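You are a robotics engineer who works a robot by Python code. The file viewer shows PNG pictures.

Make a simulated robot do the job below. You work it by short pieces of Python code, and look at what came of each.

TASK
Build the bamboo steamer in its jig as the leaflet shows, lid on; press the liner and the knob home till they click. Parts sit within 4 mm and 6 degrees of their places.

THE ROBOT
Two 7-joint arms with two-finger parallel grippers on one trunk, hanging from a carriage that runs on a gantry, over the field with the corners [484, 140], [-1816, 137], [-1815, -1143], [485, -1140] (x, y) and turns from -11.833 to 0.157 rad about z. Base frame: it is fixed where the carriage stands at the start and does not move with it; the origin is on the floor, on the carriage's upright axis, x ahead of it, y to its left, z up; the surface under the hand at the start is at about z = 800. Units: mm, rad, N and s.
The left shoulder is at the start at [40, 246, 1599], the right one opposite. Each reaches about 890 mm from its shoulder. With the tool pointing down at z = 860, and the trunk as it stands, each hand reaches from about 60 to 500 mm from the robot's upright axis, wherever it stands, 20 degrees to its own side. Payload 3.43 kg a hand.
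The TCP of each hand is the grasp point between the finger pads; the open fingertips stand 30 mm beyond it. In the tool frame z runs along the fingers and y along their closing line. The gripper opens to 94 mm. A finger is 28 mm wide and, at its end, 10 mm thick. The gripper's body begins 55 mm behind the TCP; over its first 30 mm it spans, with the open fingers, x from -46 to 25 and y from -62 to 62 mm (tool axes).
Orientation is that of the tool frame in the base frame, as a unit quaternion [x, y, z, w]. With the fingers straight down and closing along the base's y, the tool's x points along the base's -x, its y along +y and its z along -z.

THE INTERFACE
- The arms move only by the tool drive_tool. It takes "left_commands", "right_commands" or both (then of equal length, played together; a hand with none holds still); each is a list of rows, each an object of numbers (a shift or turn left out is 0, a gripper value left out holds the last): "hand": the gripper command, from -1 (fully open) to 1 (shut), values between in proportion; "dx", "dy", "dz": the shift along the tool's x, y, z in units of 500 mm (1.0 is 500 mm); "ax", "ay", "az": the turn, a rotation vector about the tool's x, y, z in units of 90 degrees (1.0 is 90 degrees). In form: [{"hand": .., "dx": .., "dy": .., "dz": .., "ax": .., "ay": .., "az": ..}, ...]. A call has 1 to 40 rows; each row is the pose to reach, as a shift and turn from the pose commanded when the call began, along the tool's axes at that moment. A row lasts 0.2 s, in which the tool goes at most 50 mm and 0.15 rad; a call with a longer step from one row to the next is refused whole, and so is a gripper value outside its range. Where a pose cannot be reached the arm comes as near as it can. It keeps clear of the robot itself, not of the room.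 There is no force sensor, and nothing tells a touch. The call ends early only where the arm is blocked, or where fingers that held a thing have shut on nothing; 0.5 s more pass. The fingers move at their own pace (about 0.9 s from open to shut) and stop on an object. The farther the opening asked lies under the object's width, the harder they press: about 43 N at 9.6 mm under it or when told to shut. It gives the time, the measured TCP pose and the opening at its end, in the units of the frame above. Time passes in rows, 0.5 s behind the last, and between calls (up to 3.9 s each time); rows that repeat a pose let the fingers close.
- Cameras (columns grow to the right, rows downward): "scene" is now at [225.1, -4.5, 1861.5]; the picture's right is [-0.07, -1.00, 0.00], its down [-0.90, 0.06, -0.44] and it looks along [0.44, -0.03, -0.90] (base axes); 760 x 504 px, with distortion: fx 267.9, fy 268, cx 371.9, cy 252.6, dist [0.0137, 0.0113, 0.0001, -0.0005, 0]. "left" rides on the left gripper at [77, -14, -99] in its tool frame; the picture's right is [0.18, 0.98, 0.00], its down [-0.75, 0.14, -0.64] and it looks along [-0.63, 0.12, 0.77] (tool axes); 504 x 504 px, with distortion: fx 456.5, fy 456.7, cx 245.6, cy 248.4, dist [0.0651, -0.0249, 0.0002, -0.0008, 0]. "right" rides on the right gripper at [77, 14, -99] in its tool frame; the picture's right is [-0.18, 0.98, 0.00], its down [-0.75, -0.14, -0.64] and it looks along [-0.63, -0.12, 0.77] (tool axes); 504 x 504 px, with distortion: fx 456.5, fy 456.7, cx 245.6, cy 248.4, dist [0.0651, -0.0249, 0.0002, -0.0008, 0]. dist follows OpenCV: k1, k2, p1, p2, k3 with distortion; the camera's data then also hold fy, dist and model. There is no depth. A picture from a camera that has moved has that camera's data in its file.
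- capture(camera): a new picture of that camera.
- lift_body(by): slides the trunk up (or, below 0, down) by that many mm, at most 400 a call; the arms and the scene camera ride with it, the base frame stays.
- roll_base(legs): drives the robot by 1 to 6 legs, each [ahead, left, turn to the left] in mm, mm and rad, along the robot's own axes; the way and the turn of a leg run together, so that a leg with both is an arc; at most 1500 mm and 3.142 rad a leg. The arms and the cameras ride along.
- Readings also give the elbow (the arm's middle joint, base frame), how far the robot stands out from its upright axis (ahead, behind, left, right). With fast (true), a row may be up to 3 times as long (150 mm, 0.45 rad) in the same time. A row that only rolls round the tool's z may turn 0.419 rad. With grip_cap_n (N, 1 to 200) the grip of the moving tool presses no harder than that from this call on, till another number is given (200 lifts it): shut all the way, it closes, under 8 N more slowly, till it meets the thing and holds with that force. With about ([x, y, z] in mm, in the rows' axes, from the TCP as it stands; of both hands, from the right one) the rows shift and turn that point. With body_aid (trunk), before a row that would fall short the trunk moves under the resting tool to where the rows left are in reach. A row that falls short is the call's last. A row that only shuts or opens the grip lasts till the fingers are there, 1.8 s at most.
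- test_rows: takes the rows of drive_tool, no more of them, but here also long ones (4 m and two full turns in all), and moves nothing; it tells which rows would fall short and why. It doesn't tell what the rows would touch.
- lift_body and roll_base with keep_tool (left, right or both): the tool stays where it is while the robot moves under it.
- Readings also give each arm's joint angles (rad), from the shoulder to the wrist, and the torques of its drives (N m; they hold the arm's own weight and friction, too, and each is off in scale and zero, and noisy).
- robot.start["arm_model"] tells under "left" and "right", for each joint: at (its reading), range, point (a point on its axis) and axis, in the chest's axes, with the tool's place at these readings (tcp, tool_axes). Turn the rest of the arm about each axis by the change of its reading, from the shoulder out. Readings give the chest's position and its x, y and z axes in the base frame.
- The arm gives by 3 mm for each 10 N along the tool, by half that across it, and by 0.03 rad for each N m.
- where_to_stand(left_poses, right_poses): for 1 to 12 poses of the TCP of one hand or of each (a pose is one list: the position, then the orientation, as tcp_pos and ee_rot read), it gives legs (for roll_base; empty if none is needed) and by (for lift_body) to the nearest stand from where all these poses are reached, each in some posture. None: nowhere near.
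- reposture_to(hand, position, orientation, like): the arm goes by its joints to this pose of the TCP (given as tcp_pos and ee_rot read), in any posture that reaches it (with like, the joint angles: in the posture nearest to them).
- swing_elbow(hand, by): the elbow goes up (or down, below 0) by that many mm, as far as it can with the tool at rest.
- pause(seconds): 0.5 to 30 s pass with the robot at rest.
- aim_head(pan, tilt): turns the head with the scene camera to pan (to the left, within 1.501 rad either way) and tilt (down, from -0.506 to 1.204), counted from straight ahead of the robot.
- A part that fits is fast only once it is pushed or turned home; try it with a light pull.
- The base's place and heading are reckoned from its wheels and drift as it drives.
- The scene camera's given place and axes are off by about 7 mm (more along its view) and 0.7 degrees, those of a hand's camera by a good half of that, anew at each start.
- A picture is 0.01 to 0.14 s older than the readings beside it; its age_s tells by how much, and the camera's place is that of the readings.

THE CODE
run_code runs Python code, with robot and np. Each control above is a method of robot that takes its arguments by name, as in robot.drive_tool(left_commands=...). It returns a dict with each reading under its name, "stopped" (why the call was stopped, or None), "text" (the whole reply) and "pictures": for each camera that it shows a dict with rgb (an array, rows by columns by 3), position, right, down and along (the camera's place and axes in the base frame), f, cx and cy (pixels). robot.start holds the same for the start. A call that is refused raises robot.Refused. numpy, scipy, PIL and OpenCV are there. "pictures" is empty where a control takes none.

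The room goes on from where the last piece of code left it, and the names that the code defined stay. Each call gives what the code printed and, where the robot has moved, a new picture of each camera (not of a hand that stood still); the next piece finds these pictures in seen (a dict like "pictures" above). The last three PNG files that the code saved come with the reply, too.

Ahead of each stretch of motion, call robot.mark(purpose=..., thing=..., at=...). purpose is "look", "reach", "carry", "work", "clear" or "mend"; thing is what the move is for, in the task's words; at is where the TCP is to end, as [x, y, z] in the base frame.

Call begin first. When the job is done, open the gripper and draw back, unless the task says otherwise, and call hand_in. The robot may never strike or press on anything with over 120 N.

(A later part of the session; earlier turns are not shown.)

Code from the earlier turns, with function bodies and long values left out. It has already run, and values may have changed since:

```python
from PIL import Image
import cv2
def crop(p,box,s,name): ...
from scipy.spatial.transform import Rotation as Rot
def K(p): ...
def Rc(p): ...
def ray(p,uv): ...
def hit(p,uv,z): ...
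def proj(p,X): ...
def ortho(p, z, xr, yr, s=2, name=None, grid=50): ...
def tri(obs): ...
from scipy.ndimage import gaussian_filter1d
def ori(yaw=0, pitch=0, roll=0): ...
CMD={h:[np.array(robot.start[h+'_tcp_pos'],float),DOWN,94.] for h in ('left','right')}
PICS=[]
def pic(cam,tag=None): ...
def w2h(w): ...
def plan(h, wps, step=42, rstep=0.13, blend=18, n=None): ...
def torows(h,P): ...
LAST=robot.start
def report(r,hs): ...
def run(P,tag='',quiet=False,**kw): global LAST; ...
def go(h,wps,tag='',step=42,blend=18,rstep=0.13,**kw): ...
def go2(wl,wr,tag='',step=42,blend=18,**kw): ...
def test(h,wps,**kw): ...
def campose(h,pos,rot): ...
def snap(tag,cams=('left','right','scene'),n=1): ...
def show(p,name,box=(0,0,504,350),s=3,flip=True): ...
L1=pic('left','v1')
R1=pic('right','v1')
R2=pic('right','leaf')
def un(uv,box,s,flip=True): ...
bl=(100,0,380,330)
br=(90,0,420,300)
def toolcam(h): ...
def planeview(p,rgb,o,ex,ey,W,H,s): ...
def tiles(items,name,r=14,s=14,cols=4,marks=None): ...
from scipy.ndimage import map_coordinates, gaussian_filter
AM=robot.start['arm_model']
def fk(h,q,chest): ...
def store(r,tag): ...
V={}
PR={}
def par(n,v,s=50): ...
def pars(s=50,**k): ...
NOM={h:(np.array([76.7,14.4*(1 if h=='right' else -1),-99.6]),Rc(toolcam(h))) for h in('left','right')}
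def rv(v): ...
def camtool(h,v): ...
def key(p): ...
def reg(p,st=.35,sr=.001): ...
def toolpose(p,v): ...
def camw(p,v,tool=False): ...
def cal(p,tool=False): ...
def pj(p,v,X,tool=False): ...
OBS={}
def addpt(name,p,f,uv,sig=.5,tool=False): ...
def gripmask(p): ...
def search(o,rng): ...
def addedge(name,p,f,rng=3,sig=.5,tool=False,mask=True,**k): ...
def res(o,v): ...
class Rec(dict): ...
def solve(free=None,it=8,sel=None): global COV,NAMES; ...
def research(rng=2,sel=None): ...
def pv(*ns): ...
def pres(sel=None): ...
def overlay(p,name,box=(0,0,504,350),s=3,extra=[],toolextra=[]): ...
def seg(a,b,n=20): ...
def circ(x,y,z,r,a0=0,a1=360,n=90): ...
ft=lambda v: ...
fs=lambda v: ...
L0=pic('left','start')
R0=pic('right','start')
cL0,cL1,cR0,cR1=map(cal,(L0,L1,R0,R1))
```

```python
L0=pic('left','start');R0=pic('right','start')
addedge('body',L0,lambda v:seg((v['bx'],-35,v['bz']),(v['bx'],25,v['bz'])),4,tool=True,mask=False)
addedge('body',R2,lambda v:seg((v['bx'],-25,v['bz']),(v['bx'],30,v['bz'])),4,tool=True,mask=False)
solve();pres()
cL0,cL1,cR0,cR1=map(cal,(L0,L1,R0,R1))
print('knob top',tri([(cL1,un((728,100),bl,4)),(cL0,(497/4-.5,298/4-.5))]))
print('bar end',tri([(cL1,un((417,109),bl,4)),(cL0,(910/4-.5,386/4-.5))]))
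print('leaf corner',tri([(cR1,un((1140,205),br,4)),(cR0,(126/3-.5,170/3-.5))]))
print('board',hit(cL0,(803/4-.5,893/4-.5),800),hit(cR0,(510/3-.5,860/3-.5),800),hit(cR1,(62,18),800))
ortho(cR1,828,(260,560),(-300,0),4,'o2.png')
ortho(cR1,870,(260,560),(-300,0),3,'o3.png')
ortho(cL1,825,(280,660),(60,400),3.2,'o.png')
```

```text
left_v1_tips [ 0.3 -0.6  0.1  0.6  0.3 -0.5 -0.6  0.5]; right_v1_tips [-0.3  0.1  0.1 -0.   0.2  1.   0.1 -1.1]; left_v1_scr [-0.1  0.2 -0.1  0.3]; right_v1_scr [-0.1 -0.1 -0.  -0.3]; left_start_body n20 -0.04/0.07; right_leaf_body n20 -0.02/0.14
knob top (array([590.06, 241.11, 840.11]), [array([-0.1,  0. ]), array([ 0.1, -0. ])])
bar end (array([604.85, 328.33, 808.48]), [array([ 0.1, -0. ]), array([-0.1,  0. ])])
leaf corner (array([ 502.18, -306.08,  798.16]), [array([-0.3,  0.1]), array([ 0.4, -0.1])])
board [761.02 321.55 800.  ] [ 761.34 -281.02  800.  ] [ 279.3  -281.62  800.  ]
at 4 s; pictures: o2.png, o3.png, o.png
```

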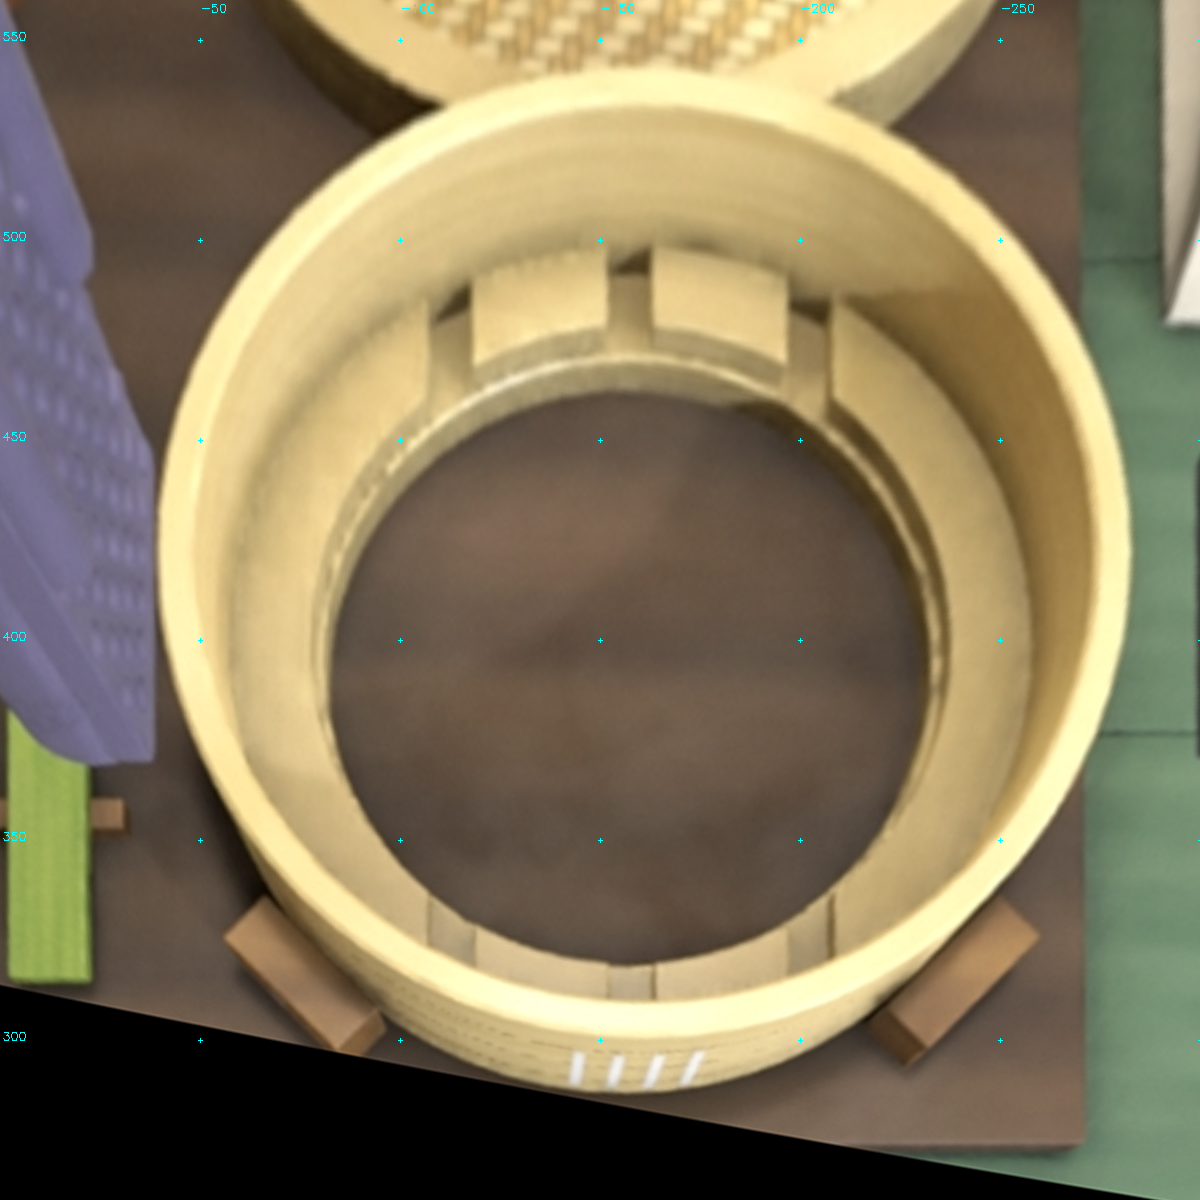

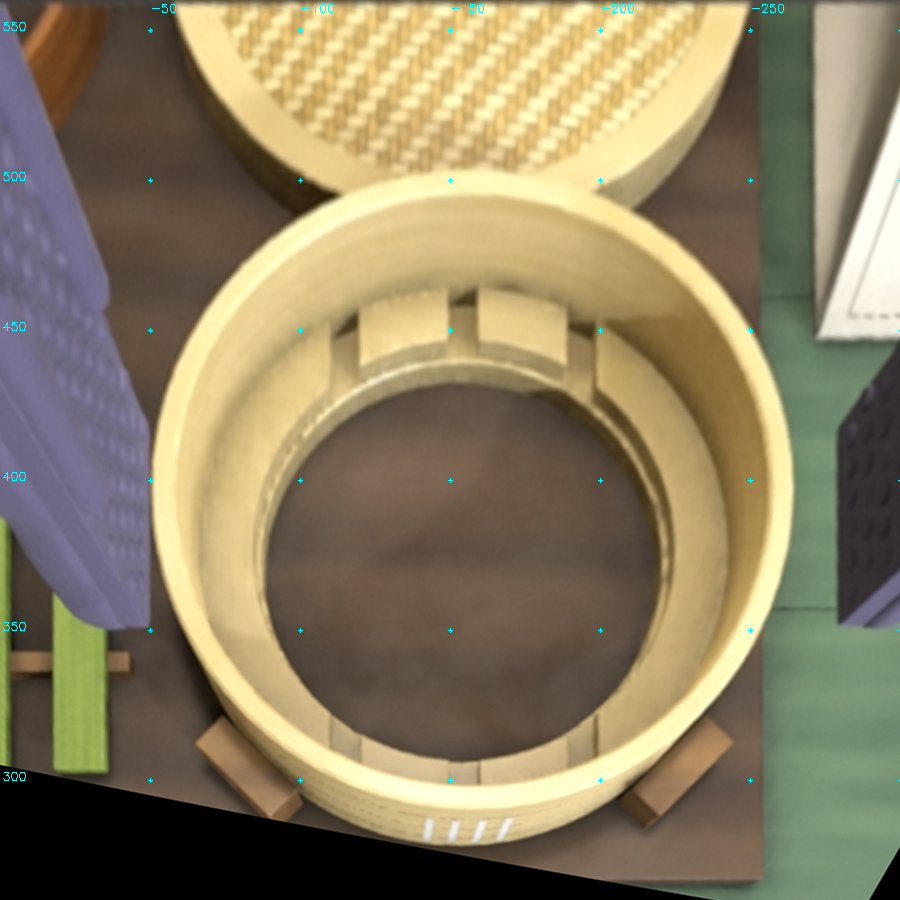

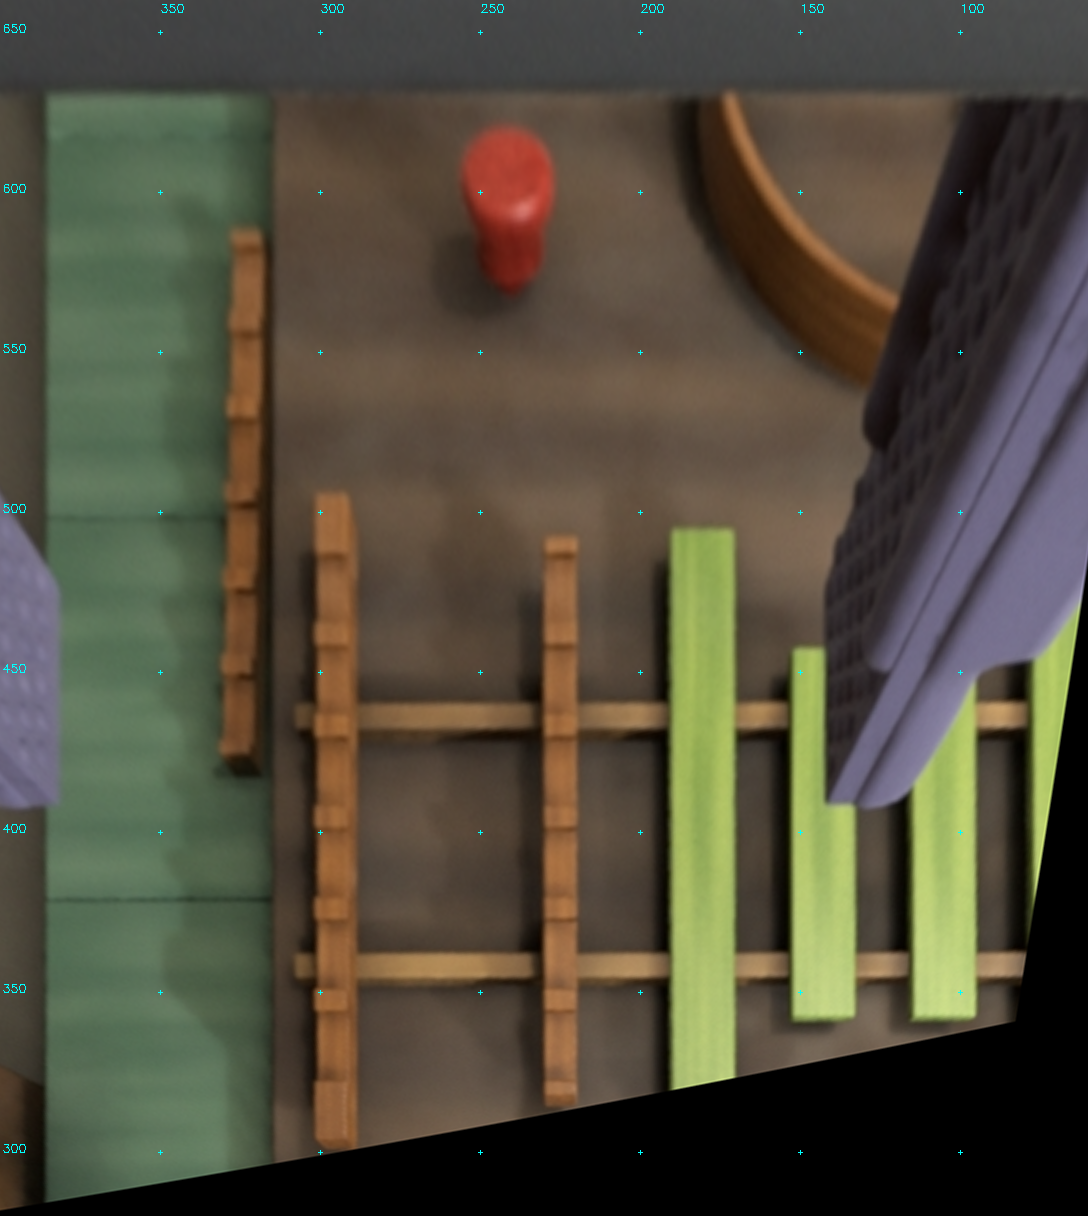

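```python
pars(20,cx=400,cy=-157.8,zt=865,ro=108,ri=100,zl=825,rl=80,zs=817,zb=806,ztab=798,sp=45,sw=5.7,bx0=278,bx1=756,by0=-279,by1=320.5)
par('cyaw',0,.01)
ro=lambda a0,a1:(lambda v:circ(v['cx'],v['cy'],v['zt'],v['ro'],a0,a1))
ri=lambda a0,a1:(lambda v:circ(v['cx'],v['cy'],v['zt'],v['ri'],a0,a1))
rl=lambda a0,a1:(lambda v:circ(v['cx'],v['cy'],v['zl'],v['rl'],a0,a1))
def ringpt(v,P):
    P=np.array(P,float).reshape(-1,3);a=v['cyaw'];return np.c_[v['cx']+P[:,0]-a*P[:,1],v['cy']+P[:,1]+a*P[:,0],P[:,2]]
def slot(k,sg,end,r0=82,r1=98):
    def f(v):
        y=k*v['sp']+sg*v['sw'];y0=k*45+sg*5.7
        return ringpt(v,seg((end*np.sqrt(r0**2-y0*y0),y,v['zl']),(end*np.sqrt(r1**2-y0*y0),y,v['zl']),8))
    return f
pars(20,lx=640,ly=-157.5,lz=830,lr=113,lri=97,lzh=845)
bed=dict(x0=lambda v:seg((v['bx0'],-275,v['zb']),(v['bx0'],315,v['zb']),120),x1=lambda v:seg((v['bx1'],-275,v['zb']),(v['bx1'],315,v['zb']),120),y0=lambda v:seg((285,v['by0'],v['zb']),(750,v['by0'],v['zb']),100),y1=lambda v:seg((285,v['by1'],v['zb']),(750,v['by1'],v['zb']),100))
ex=lambda:[ro(0,360)(V),ri(0,360)(V),rl(0,360)(V),circ(V['lx'],V['ly'],V['lz'],V['lr']),circ(V['lx'],V['ly'],V['lzh'],15)]+[slot(k,s,e)(V) for k in(-1,0,1) for s in(-1,1) for e in(-1,1)]+[f(V) for f in bed.values()]
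overlay(R0,'a.png',extra=ex());overlay(R1,'b.png',extra=ex());overlay(R2,'c.png',box=(330,0,504,150),s=5,extra=ex())
```

```text
at 4 s; pictures: a.png, b.png, c.png
```

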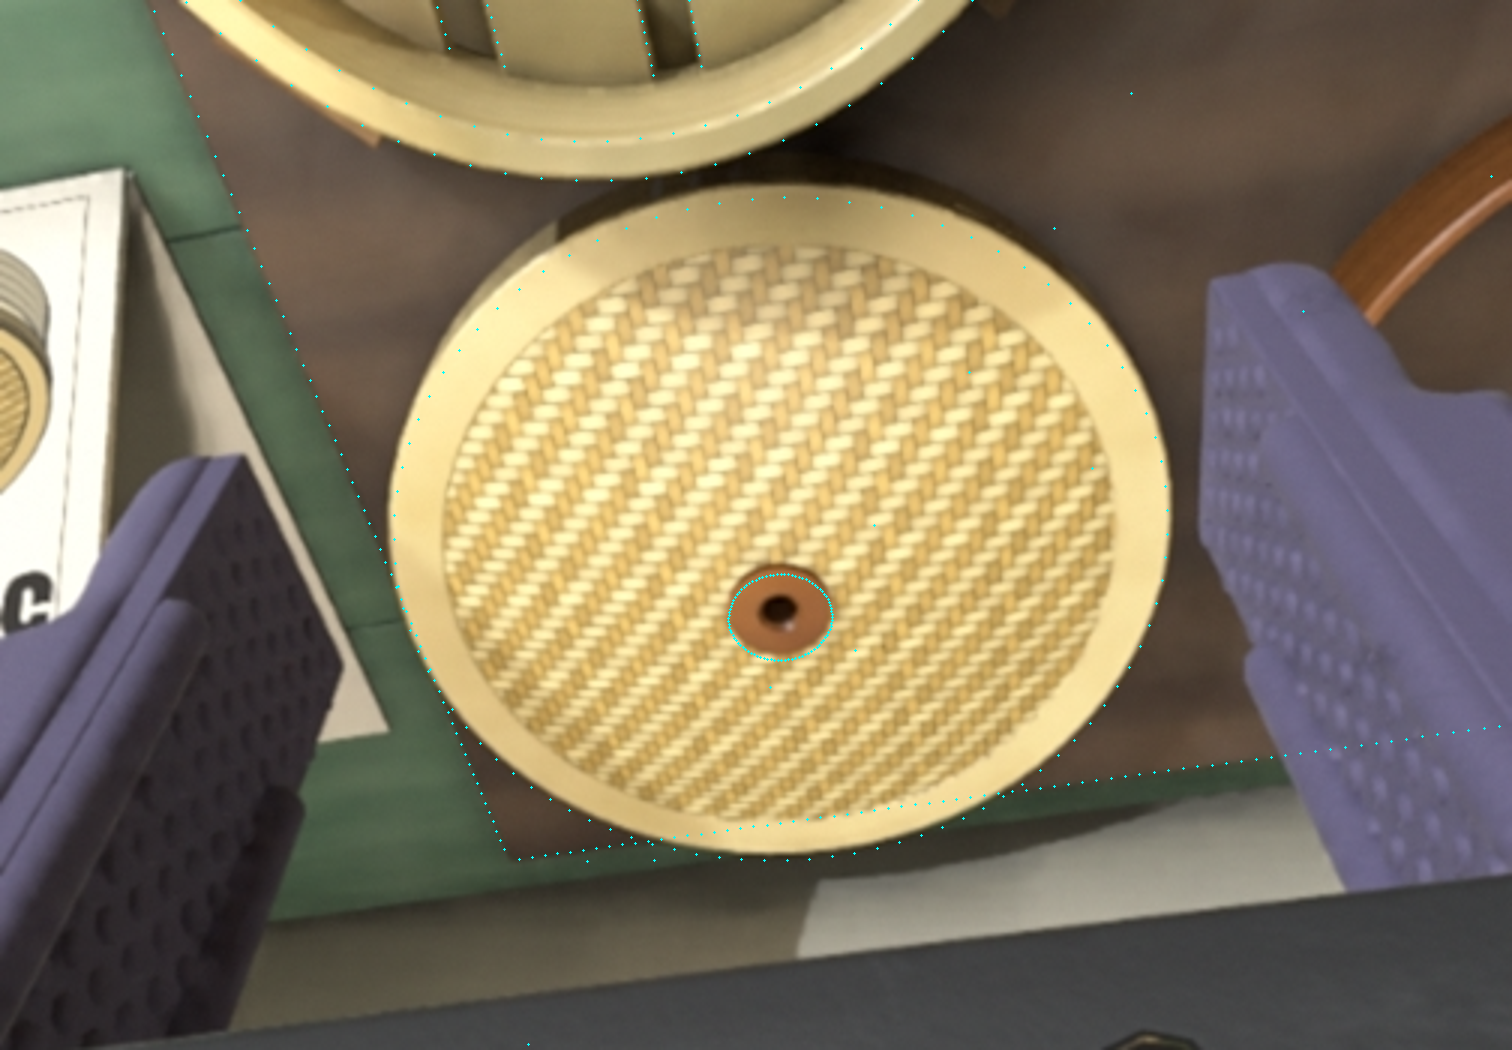

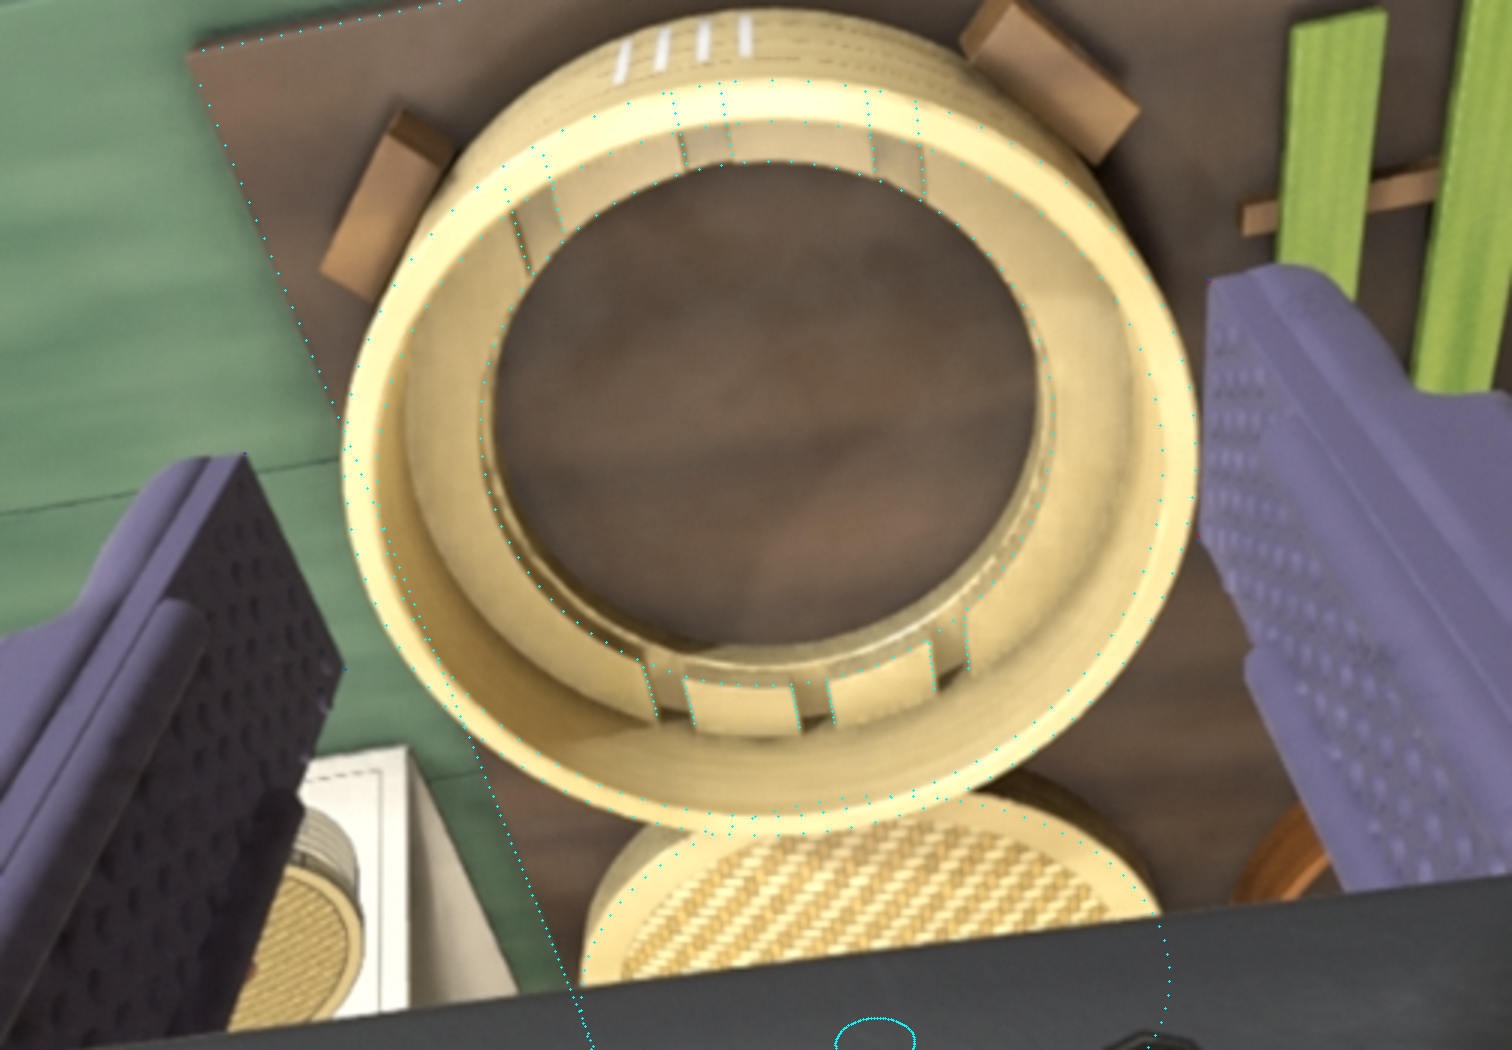

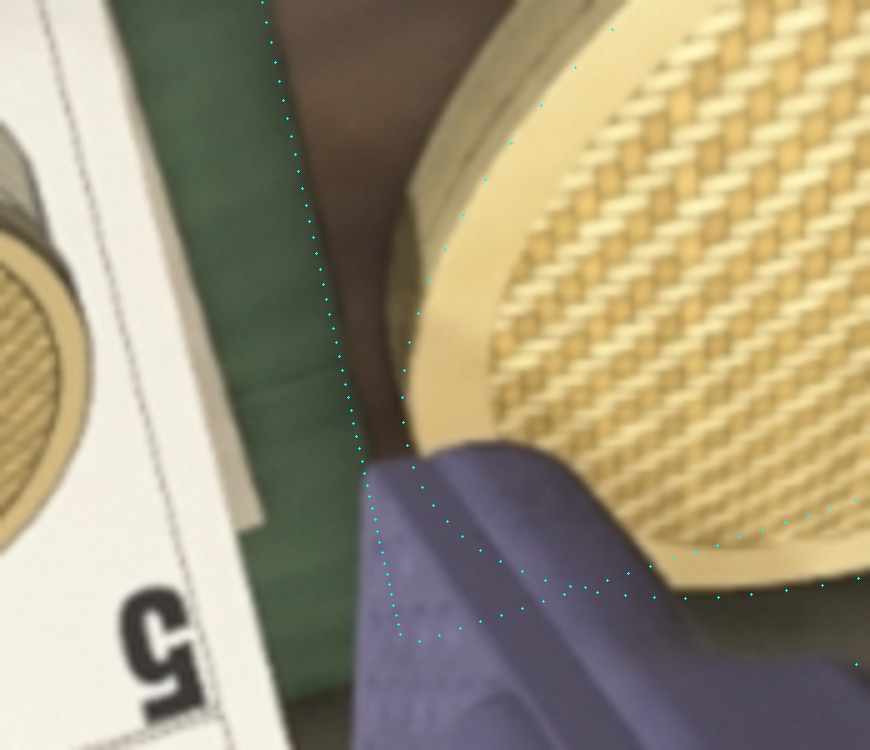

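```python
V['lx']=637;V['ri']=100.5
def an(f,n): return f
addedge('ro',R1,ro(0,360),2.5,neff=20);addedge('ri',R1,ri(100,290),2.5);addedge('rl',R1,rl(125,235),2.5);addedge('rl2',R1,rl(-80,-40),2)
addedge('ro',R0,ro(-48,50),2.5)
for p,ks,e in((R0,(-1,0),1),(R1,(-1,0,1),1)):
    for k in ks:
        for s in(-1,1):addedge('sl%d%d'%(k,s),p,slot(k,s,e),1.5,neff=2,sig=.7)
lr=lambda a0,a1:(lambda v:circ(v['lx'],v['ly'],v['lz'],v['lr'],a0,a1))
addedge('lr',R0,lr(0,360),3,neff=20);addedge('lr',R1,lr(110,150),3);addedge('lr2',R1,lr(225,250),2);addedge('lr',R2,lr(225,380),3)
def part(f,a,b):return lambda v:f(v)[a:b]
addedge('y0',R1,part(bed['y0'],0,24),2.5);addedge('y0',R0,part(bed['y0'],38,68),2.5);addedge('y0',R2,bed['y0'],2.5)
addedge('x1',R0,part(bed['x1'],38,60),2.5);addedge('x1',L0,bed['x1'],2.5);addedge('y1',L0,part(bed['y1'],72,100),2);addedge('y1',L1,bed['y1'],2)
solve();research();solve()
pv(*[h+str(i) for h in('left','right') for i in range(6)]);pv('cx','cy','cyaw','zt','ro','ri','zl','rl','sp','sw','zb','bx1','by0','by1','lx','ly','lz','lr');pres()
def body(n,v,P):
    P=np.array(P,float).reshape(-1,3);a=np.radians(v[n+'a']);c,s=np.cos(a),np.sin(a)
    return np.c_[v[n+'x']+c*P[:,0]-s*P[:,1],v[n+'y']+s*P[:,0]+c*P[:,1],v[n+'z']+P[:,2]]
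def rect(L,W,z=0,n=30):return np.vstack([seg((-L/2,-W/2,z),(L/2,-W/2,z),n),seg((-L/2,W/2,z),(L/2,W/2,z),n),seg((-L/2,-W/2,z),(-L/2,W/2,z),6),seg((L/2,-W/2,z),(L/2,W/2,z),6)])
cL1=cal(L1);cL0=cal(L0);cR1=cal(R1)
a=ortho(cL1,808,(400,640),(290,370),6);b=ortho(cL0,808,(400,640),(290,370),6);Image.fromarray(np.hstack([a,b])).save('a.png')
for z in (812,816,820,824):
    print(z,'rail',hit(cR1,(1260/3,215/3),z),hit(cL1,un((480,1000),bl,4),z),'slat',hit(cR1,[(1291/3-.5,27/3-.5),(1388/3-.5,11/3-.5)],z).ravel())
```

```text
left0=3.26±0.41  left1=-0.04±0.27  left2=-2.88±0.52  left3=-0.20±0.08  left4=-0.26±0.13  left5=0.05±0.07  right0=-6.77±0.36  right1=-0.75±0.23  right2=4.86±0.49  right3=0.03±0.07  right4=-0.10±0.11  right5=0.05±0.06
cx=399.58±0.49  cy=-157.56±0.41  cyaw=0.02±0.12  zt=868.64±1.02  ro=107.67±0.24  ri=99.88±0.26  zl=830.31±1.13  rl=79.61±0.22  sp=44.90±0.22  sw=5.57±0.13  zb=807.16±1.30  bx1=757.46±1.50  by0=-279.66±0.67  by1=319.79±0.66  lx=637.50±0.94  ly=-157.34±0.53  lz=830.67±1.07  lr=113.51±0.30
left_v1_tips [ 0.3 -0.3  0.2  0.8  0.4 -0.4 -0.6  0.6]; right_v1_tips [-0.3  0.   0.3 -0.2  0.3  0.8  0.1 -1.3]; left_v1_scr [-0.4  0.2  0.   0.2]; right_v1_scr [-0.  -0.2 -0.3 -0.1]; left_start_body n20 -0.10/0.11; right_leaf_body n20 0.07/0.12; right_v1_ro n83 0.01/0.09; right_v1_ri n90 0.03/0.25; right_v1_rl n84 0.02/0.21; right_v1_rl2 n90 -0.03/0.03; right_start_ro n75 -0.03/0.12; right_start_sl-1-1 n3 -0.25/0.25; right_start_sl-11 n5 -0.17/0.17; right_start_sl0-1 n6 0.49/0.60; right_start_sl01 n5 0.02/0.07; right_v1_sl-1-1 n8 0.05/0.12; right_v1_sl-11 n8 0.26/0.26; right_v1_sl0-1 n8 0.03/0.08; right_v1_sl01 n8 0.18/0.18; right_v1_sl1-1 n8 -0.11/0.17; right_v1_sl11 n8 -0.23/0.26; right_start_lr n90 0.02/0.10; right_v1_lr n90 -0.11/0.13; right_v1_lr2 n83 -0.04/0.15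; right_leaf_lr n32 -0.01/0.13; right_v1_y0 n22 -0.09/0.12; right_start_y0 n28 -0.06/0.39; right_leaf_y0 n24 0.02/0.25; right_start_x1 n18 0.07/0.10; left_start_x1 n22 -0.02/0.09; left_start_y1 n28 0.06/0.09; left_v1_y1 n73 -0.02/0.24
812 rail [364.53 -21.54 812.  ] [363.96 260.63 812.  ] slat [320.91 -17.74 812.   321.96   4.08 812.  ]
816 rail [362.89 -22.75 816.  ] [362.55 260.23 816.  ] slat [319.75 -18.99 816.   320.78   2.59 816.  ]
820 rail [361.24 -23.96 820.  ] [361.13 259.83 820.  ] slat [318.58 -20.24 820.   319.6    1.1  820.  ]
824 rail [359.59 -25.17 824.  ] [359.72 259.43 824.  ] slat [317.42 -21.5  824.   318.43  -0.39 824.  ]
at 4 s; pictures: a.png
```

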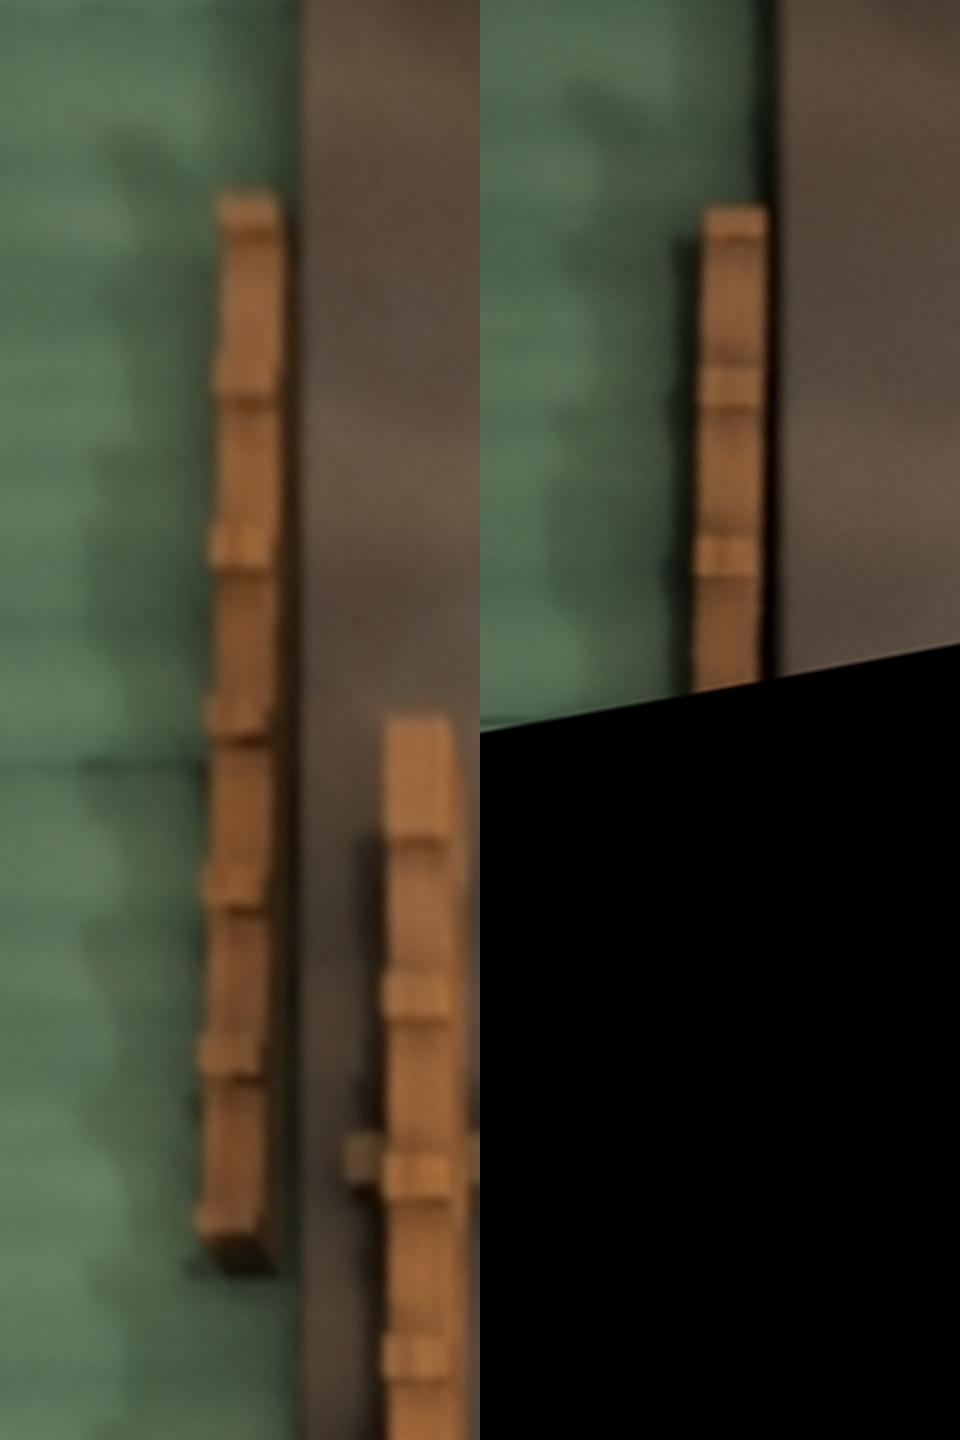

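```python
robot.mark(purpose="reach",thing="long bar",at=[320,240,930])
r=robot.roll_base(legs=[[170,-60,0]],keep_tool='left');print(r['text'])
r1=r
if not r['stopped']:
    r=robot.lift_body(by=-130);print(r['text'])
LAST=r
for rr in (r1,r):
  for h in('left','right'):
    f=fk(h,rr[h+'_joint angles'],np.zeros(3));print(h,f[0],np.array(rr[h+'_tcp_pos'])-f[0],(Rot.from_matrix(f[1])*CMD[h][1].inv()).as_rotvec(degrees=True),(Rot.from_quat(rr[h+'_ee_rot'])*CMD[h][1].inv()).as_rotvec(degrees=True))
```

```text
t: 7.2
left_tcp_pos: [320.0, 239.8, 1060.5]
left_ee_rot: [0.0, 1.0, 0.001, -0.001]
left_width: 94.0
left_joint angles: [-0.682, -0.124, 0.124, 2.162, 0.18, -1.47, -0.353]
left_joint torques: [-3.63, -0.68, -0.41, 8.86, -0.09, 0.15, -0.07]
left_elbow: [-29.7, 165.5, 1314.8]
right_tcp_pos: [421.5, -373.2, 1100.6]
right_ee_rot: [0.135, 0.959, -0.035, 0.248]
right_width: 94.2
right_joint angles: [-0.681, 0.136, 0.119, 2.185, -0.047, -1.028, 0.367]
right_joint torques: [-0.87, 0.95, -0.02, 10.95, 0.21, 0.69, 0.07]
right_elbow: [-22.6, -338.5, 1318.1]
trunk travel left (down, up): [-752.0, 29.0]
robot x, y, heading: [123.7, -45.3, -0.001]
stands out: [341.0, 220.0, 344.0, 393.0]
chest position: [120.7, -42.5, 1597.6]
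chest axes: [[1.0, 0.0, -0.0001], [0.0, 1.0, 0.0001], [0.0001, -0.0001, 1.0]]
head pan, tilt: [-0.07, 1.119]
cut short: leg 1
t: 9.3
left_tcp_pos: [319.4, 238.7, 931.3]
left_ee_rot: [0.0, 1.0, 0.001, -0.001]
left_width: 94.0
left_joint angles: [-0.682, -0.122, 0.119, 2.164, 0.194, -1.471, -0.363]
left_joint torques: [-3.15, -0.34, 0.05, 8.29, 0.09, 0.13, -0.03]
left_elbow: [-26.1, 163.8, 1187.6]
right_tcp_pos: [420.0, -372.3, 969.8]
right_ee_rot: [0.136, 0.959, -0.036, 0.248]
right_width: 94.2
right_joint angles: [-0.681, 0.136, 0.117, 2.185, -0.045, -1.028, 0.365]
right_joint torques: [-0.6, 1.12, 0.25, 10.5, 0.01, 0.7, 0.09]
right_elbow: [-24.4, -341.1, 1190.6]
trunk travel left (down, up): [-622.0, 159.0]
robot x, y, heading: [123.8, -45.3, -0.001]
stands out: [341.0, 220.0, 344.0, 393.0]
chest position: [120.8, -42.5, 1468.6]
chest axes: [[1.0, 0.0, 0.0001], [0.0, 1.0, -0.0001], [-0.0001, 0.0001, 1.0]]
head pan, tilt: [-0.07, 1.119]
left [ 199.09  282.46 -538.24] [ 120.91  -42.66 1598.74] [0.03 0.06 0.01] [0.11 0.11 0.  ]
right [ 300.03 -330.55 -498.12] [ 121.47  -42.65 1598.72] [-0.15  0.06 -0.3 ] [-0.01  0.   -0.03]
left [ 199.45  282.11 -537.49] [ 119.95  -43.41 1468.79] [ 0.01 -0.   -0.05] [0.11 0.11 0.  ]
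right [ 300.04 -329.87 -498.24] [ 119.96  -42.43 1468.04] [-0.14  0.07 -0.23] [-0.09  0.01 -0.17]
at 9 s; pictures: scene, right, left
```

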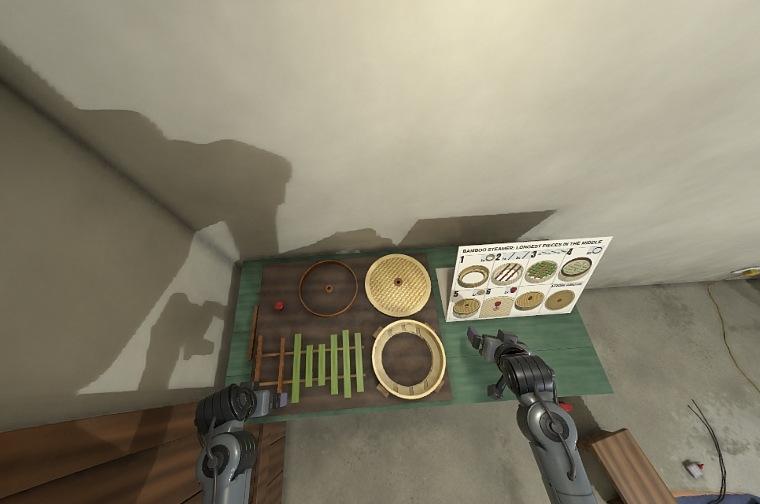

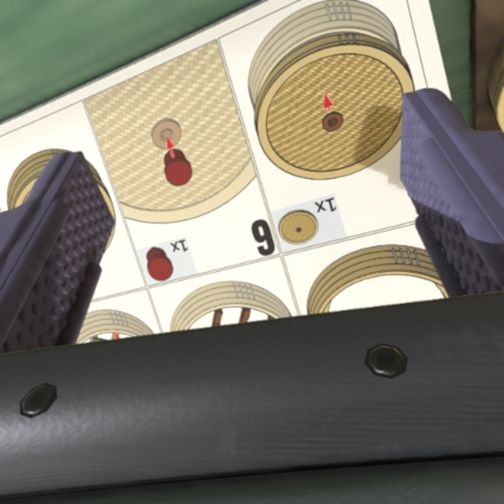

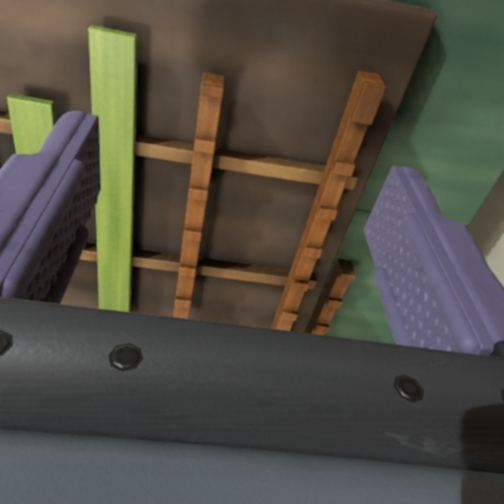

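```python
CH=np.array([120.6,-42.7,1468.6])
CMD['left'][0]=np.array([319.9,239.6,930.6]);CMD['right'][0]=np.array([420.6,-372.9,970.3])
CMD['right'][1]=Rot.from_rotvec(np.radians([-.1,.03,-.2]))*CMD['right'][1]
for q in PICS:q['ep']='e0'
def newep(n,st=1.5,sa=.004):
    for i in range(3):par(n+'_%d'%i,0,st)
    par(n+'_3',0,.001);par(n+'_4',0,.001);par(n+'_5',0,sa)
newep('e0');newep('eR',.7,.002)
EP={'left':None,'right':'eR'}
_store=store
def store(r,tag):
    n=len(PICS);_store(r,tag)
    for q in PICS[n:]:q['ep']=EP.get(q['cam'])
PIV=np.array([400.,0,900])
def toolpose(p,v):
    d=[v[key(p)+str(i)] for i in range(6)] if key(p)+'0' in V else np.zeros(6)
    T,R=p['cmd'][0]+d[:3],rv(d[3:])@p['cmd'][1].as_matrix()
    if p.get('ep'):
        e=[v[p['ep']+'_%d'%i] for i in range(6)];T=rv([0,0,e[5]])@(T-PIV)+PIV+e[:3];R=rv(e[3:])@R
    return T,R
snap('v2');L2=pic('left','v2')
# bars: z = top of teeth
pars(10,bLx=401,bLy=296,bLz=828,bLa=0,bLl=198,bAx=401,bAy=225,bAz=828,bAa=0,bAl=172,bBx=517,bBy=330,bBz=812,bBa=-1.2,bBl=172,pitch=28,nw=21.4,td=3,bh=12,bw=10)
def barwire(n,v=None):
    v=v or V;L=v[n+'l'];W=v['bw']/2;out=[]
    xs=[-L/2]+[x for k in range(6) for x in((k-2.5)*v['pitch']-v['nw']/2,(k-2.5)*v['pitch']+v['nw']/2)]+[L/2]
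    for x in xs:out.append(seg((x,-W,0),(x,W,0),5))
    for i in range(13):
        z=0 if i%2==0 else -v['td']
        for s in(-1,1):out.append(seg((xs[i],s*W,z),(xs[i+1],s*W,z),4))
    out.append(rect(L,2*W,-v['bh']))
    return body(n,v,np.vstack(out))
overlay(L2,'a.png',(170,50,400,345),5,extra=[barwire(n) for n in('bL','bA','bB')])
overlay(L1,'b.png',(170,0,360,320),5,extra=[barwire(n) for n in('bL','bA','bB')])
```

```text
at 9 s; pictures: a.png, b.png
```

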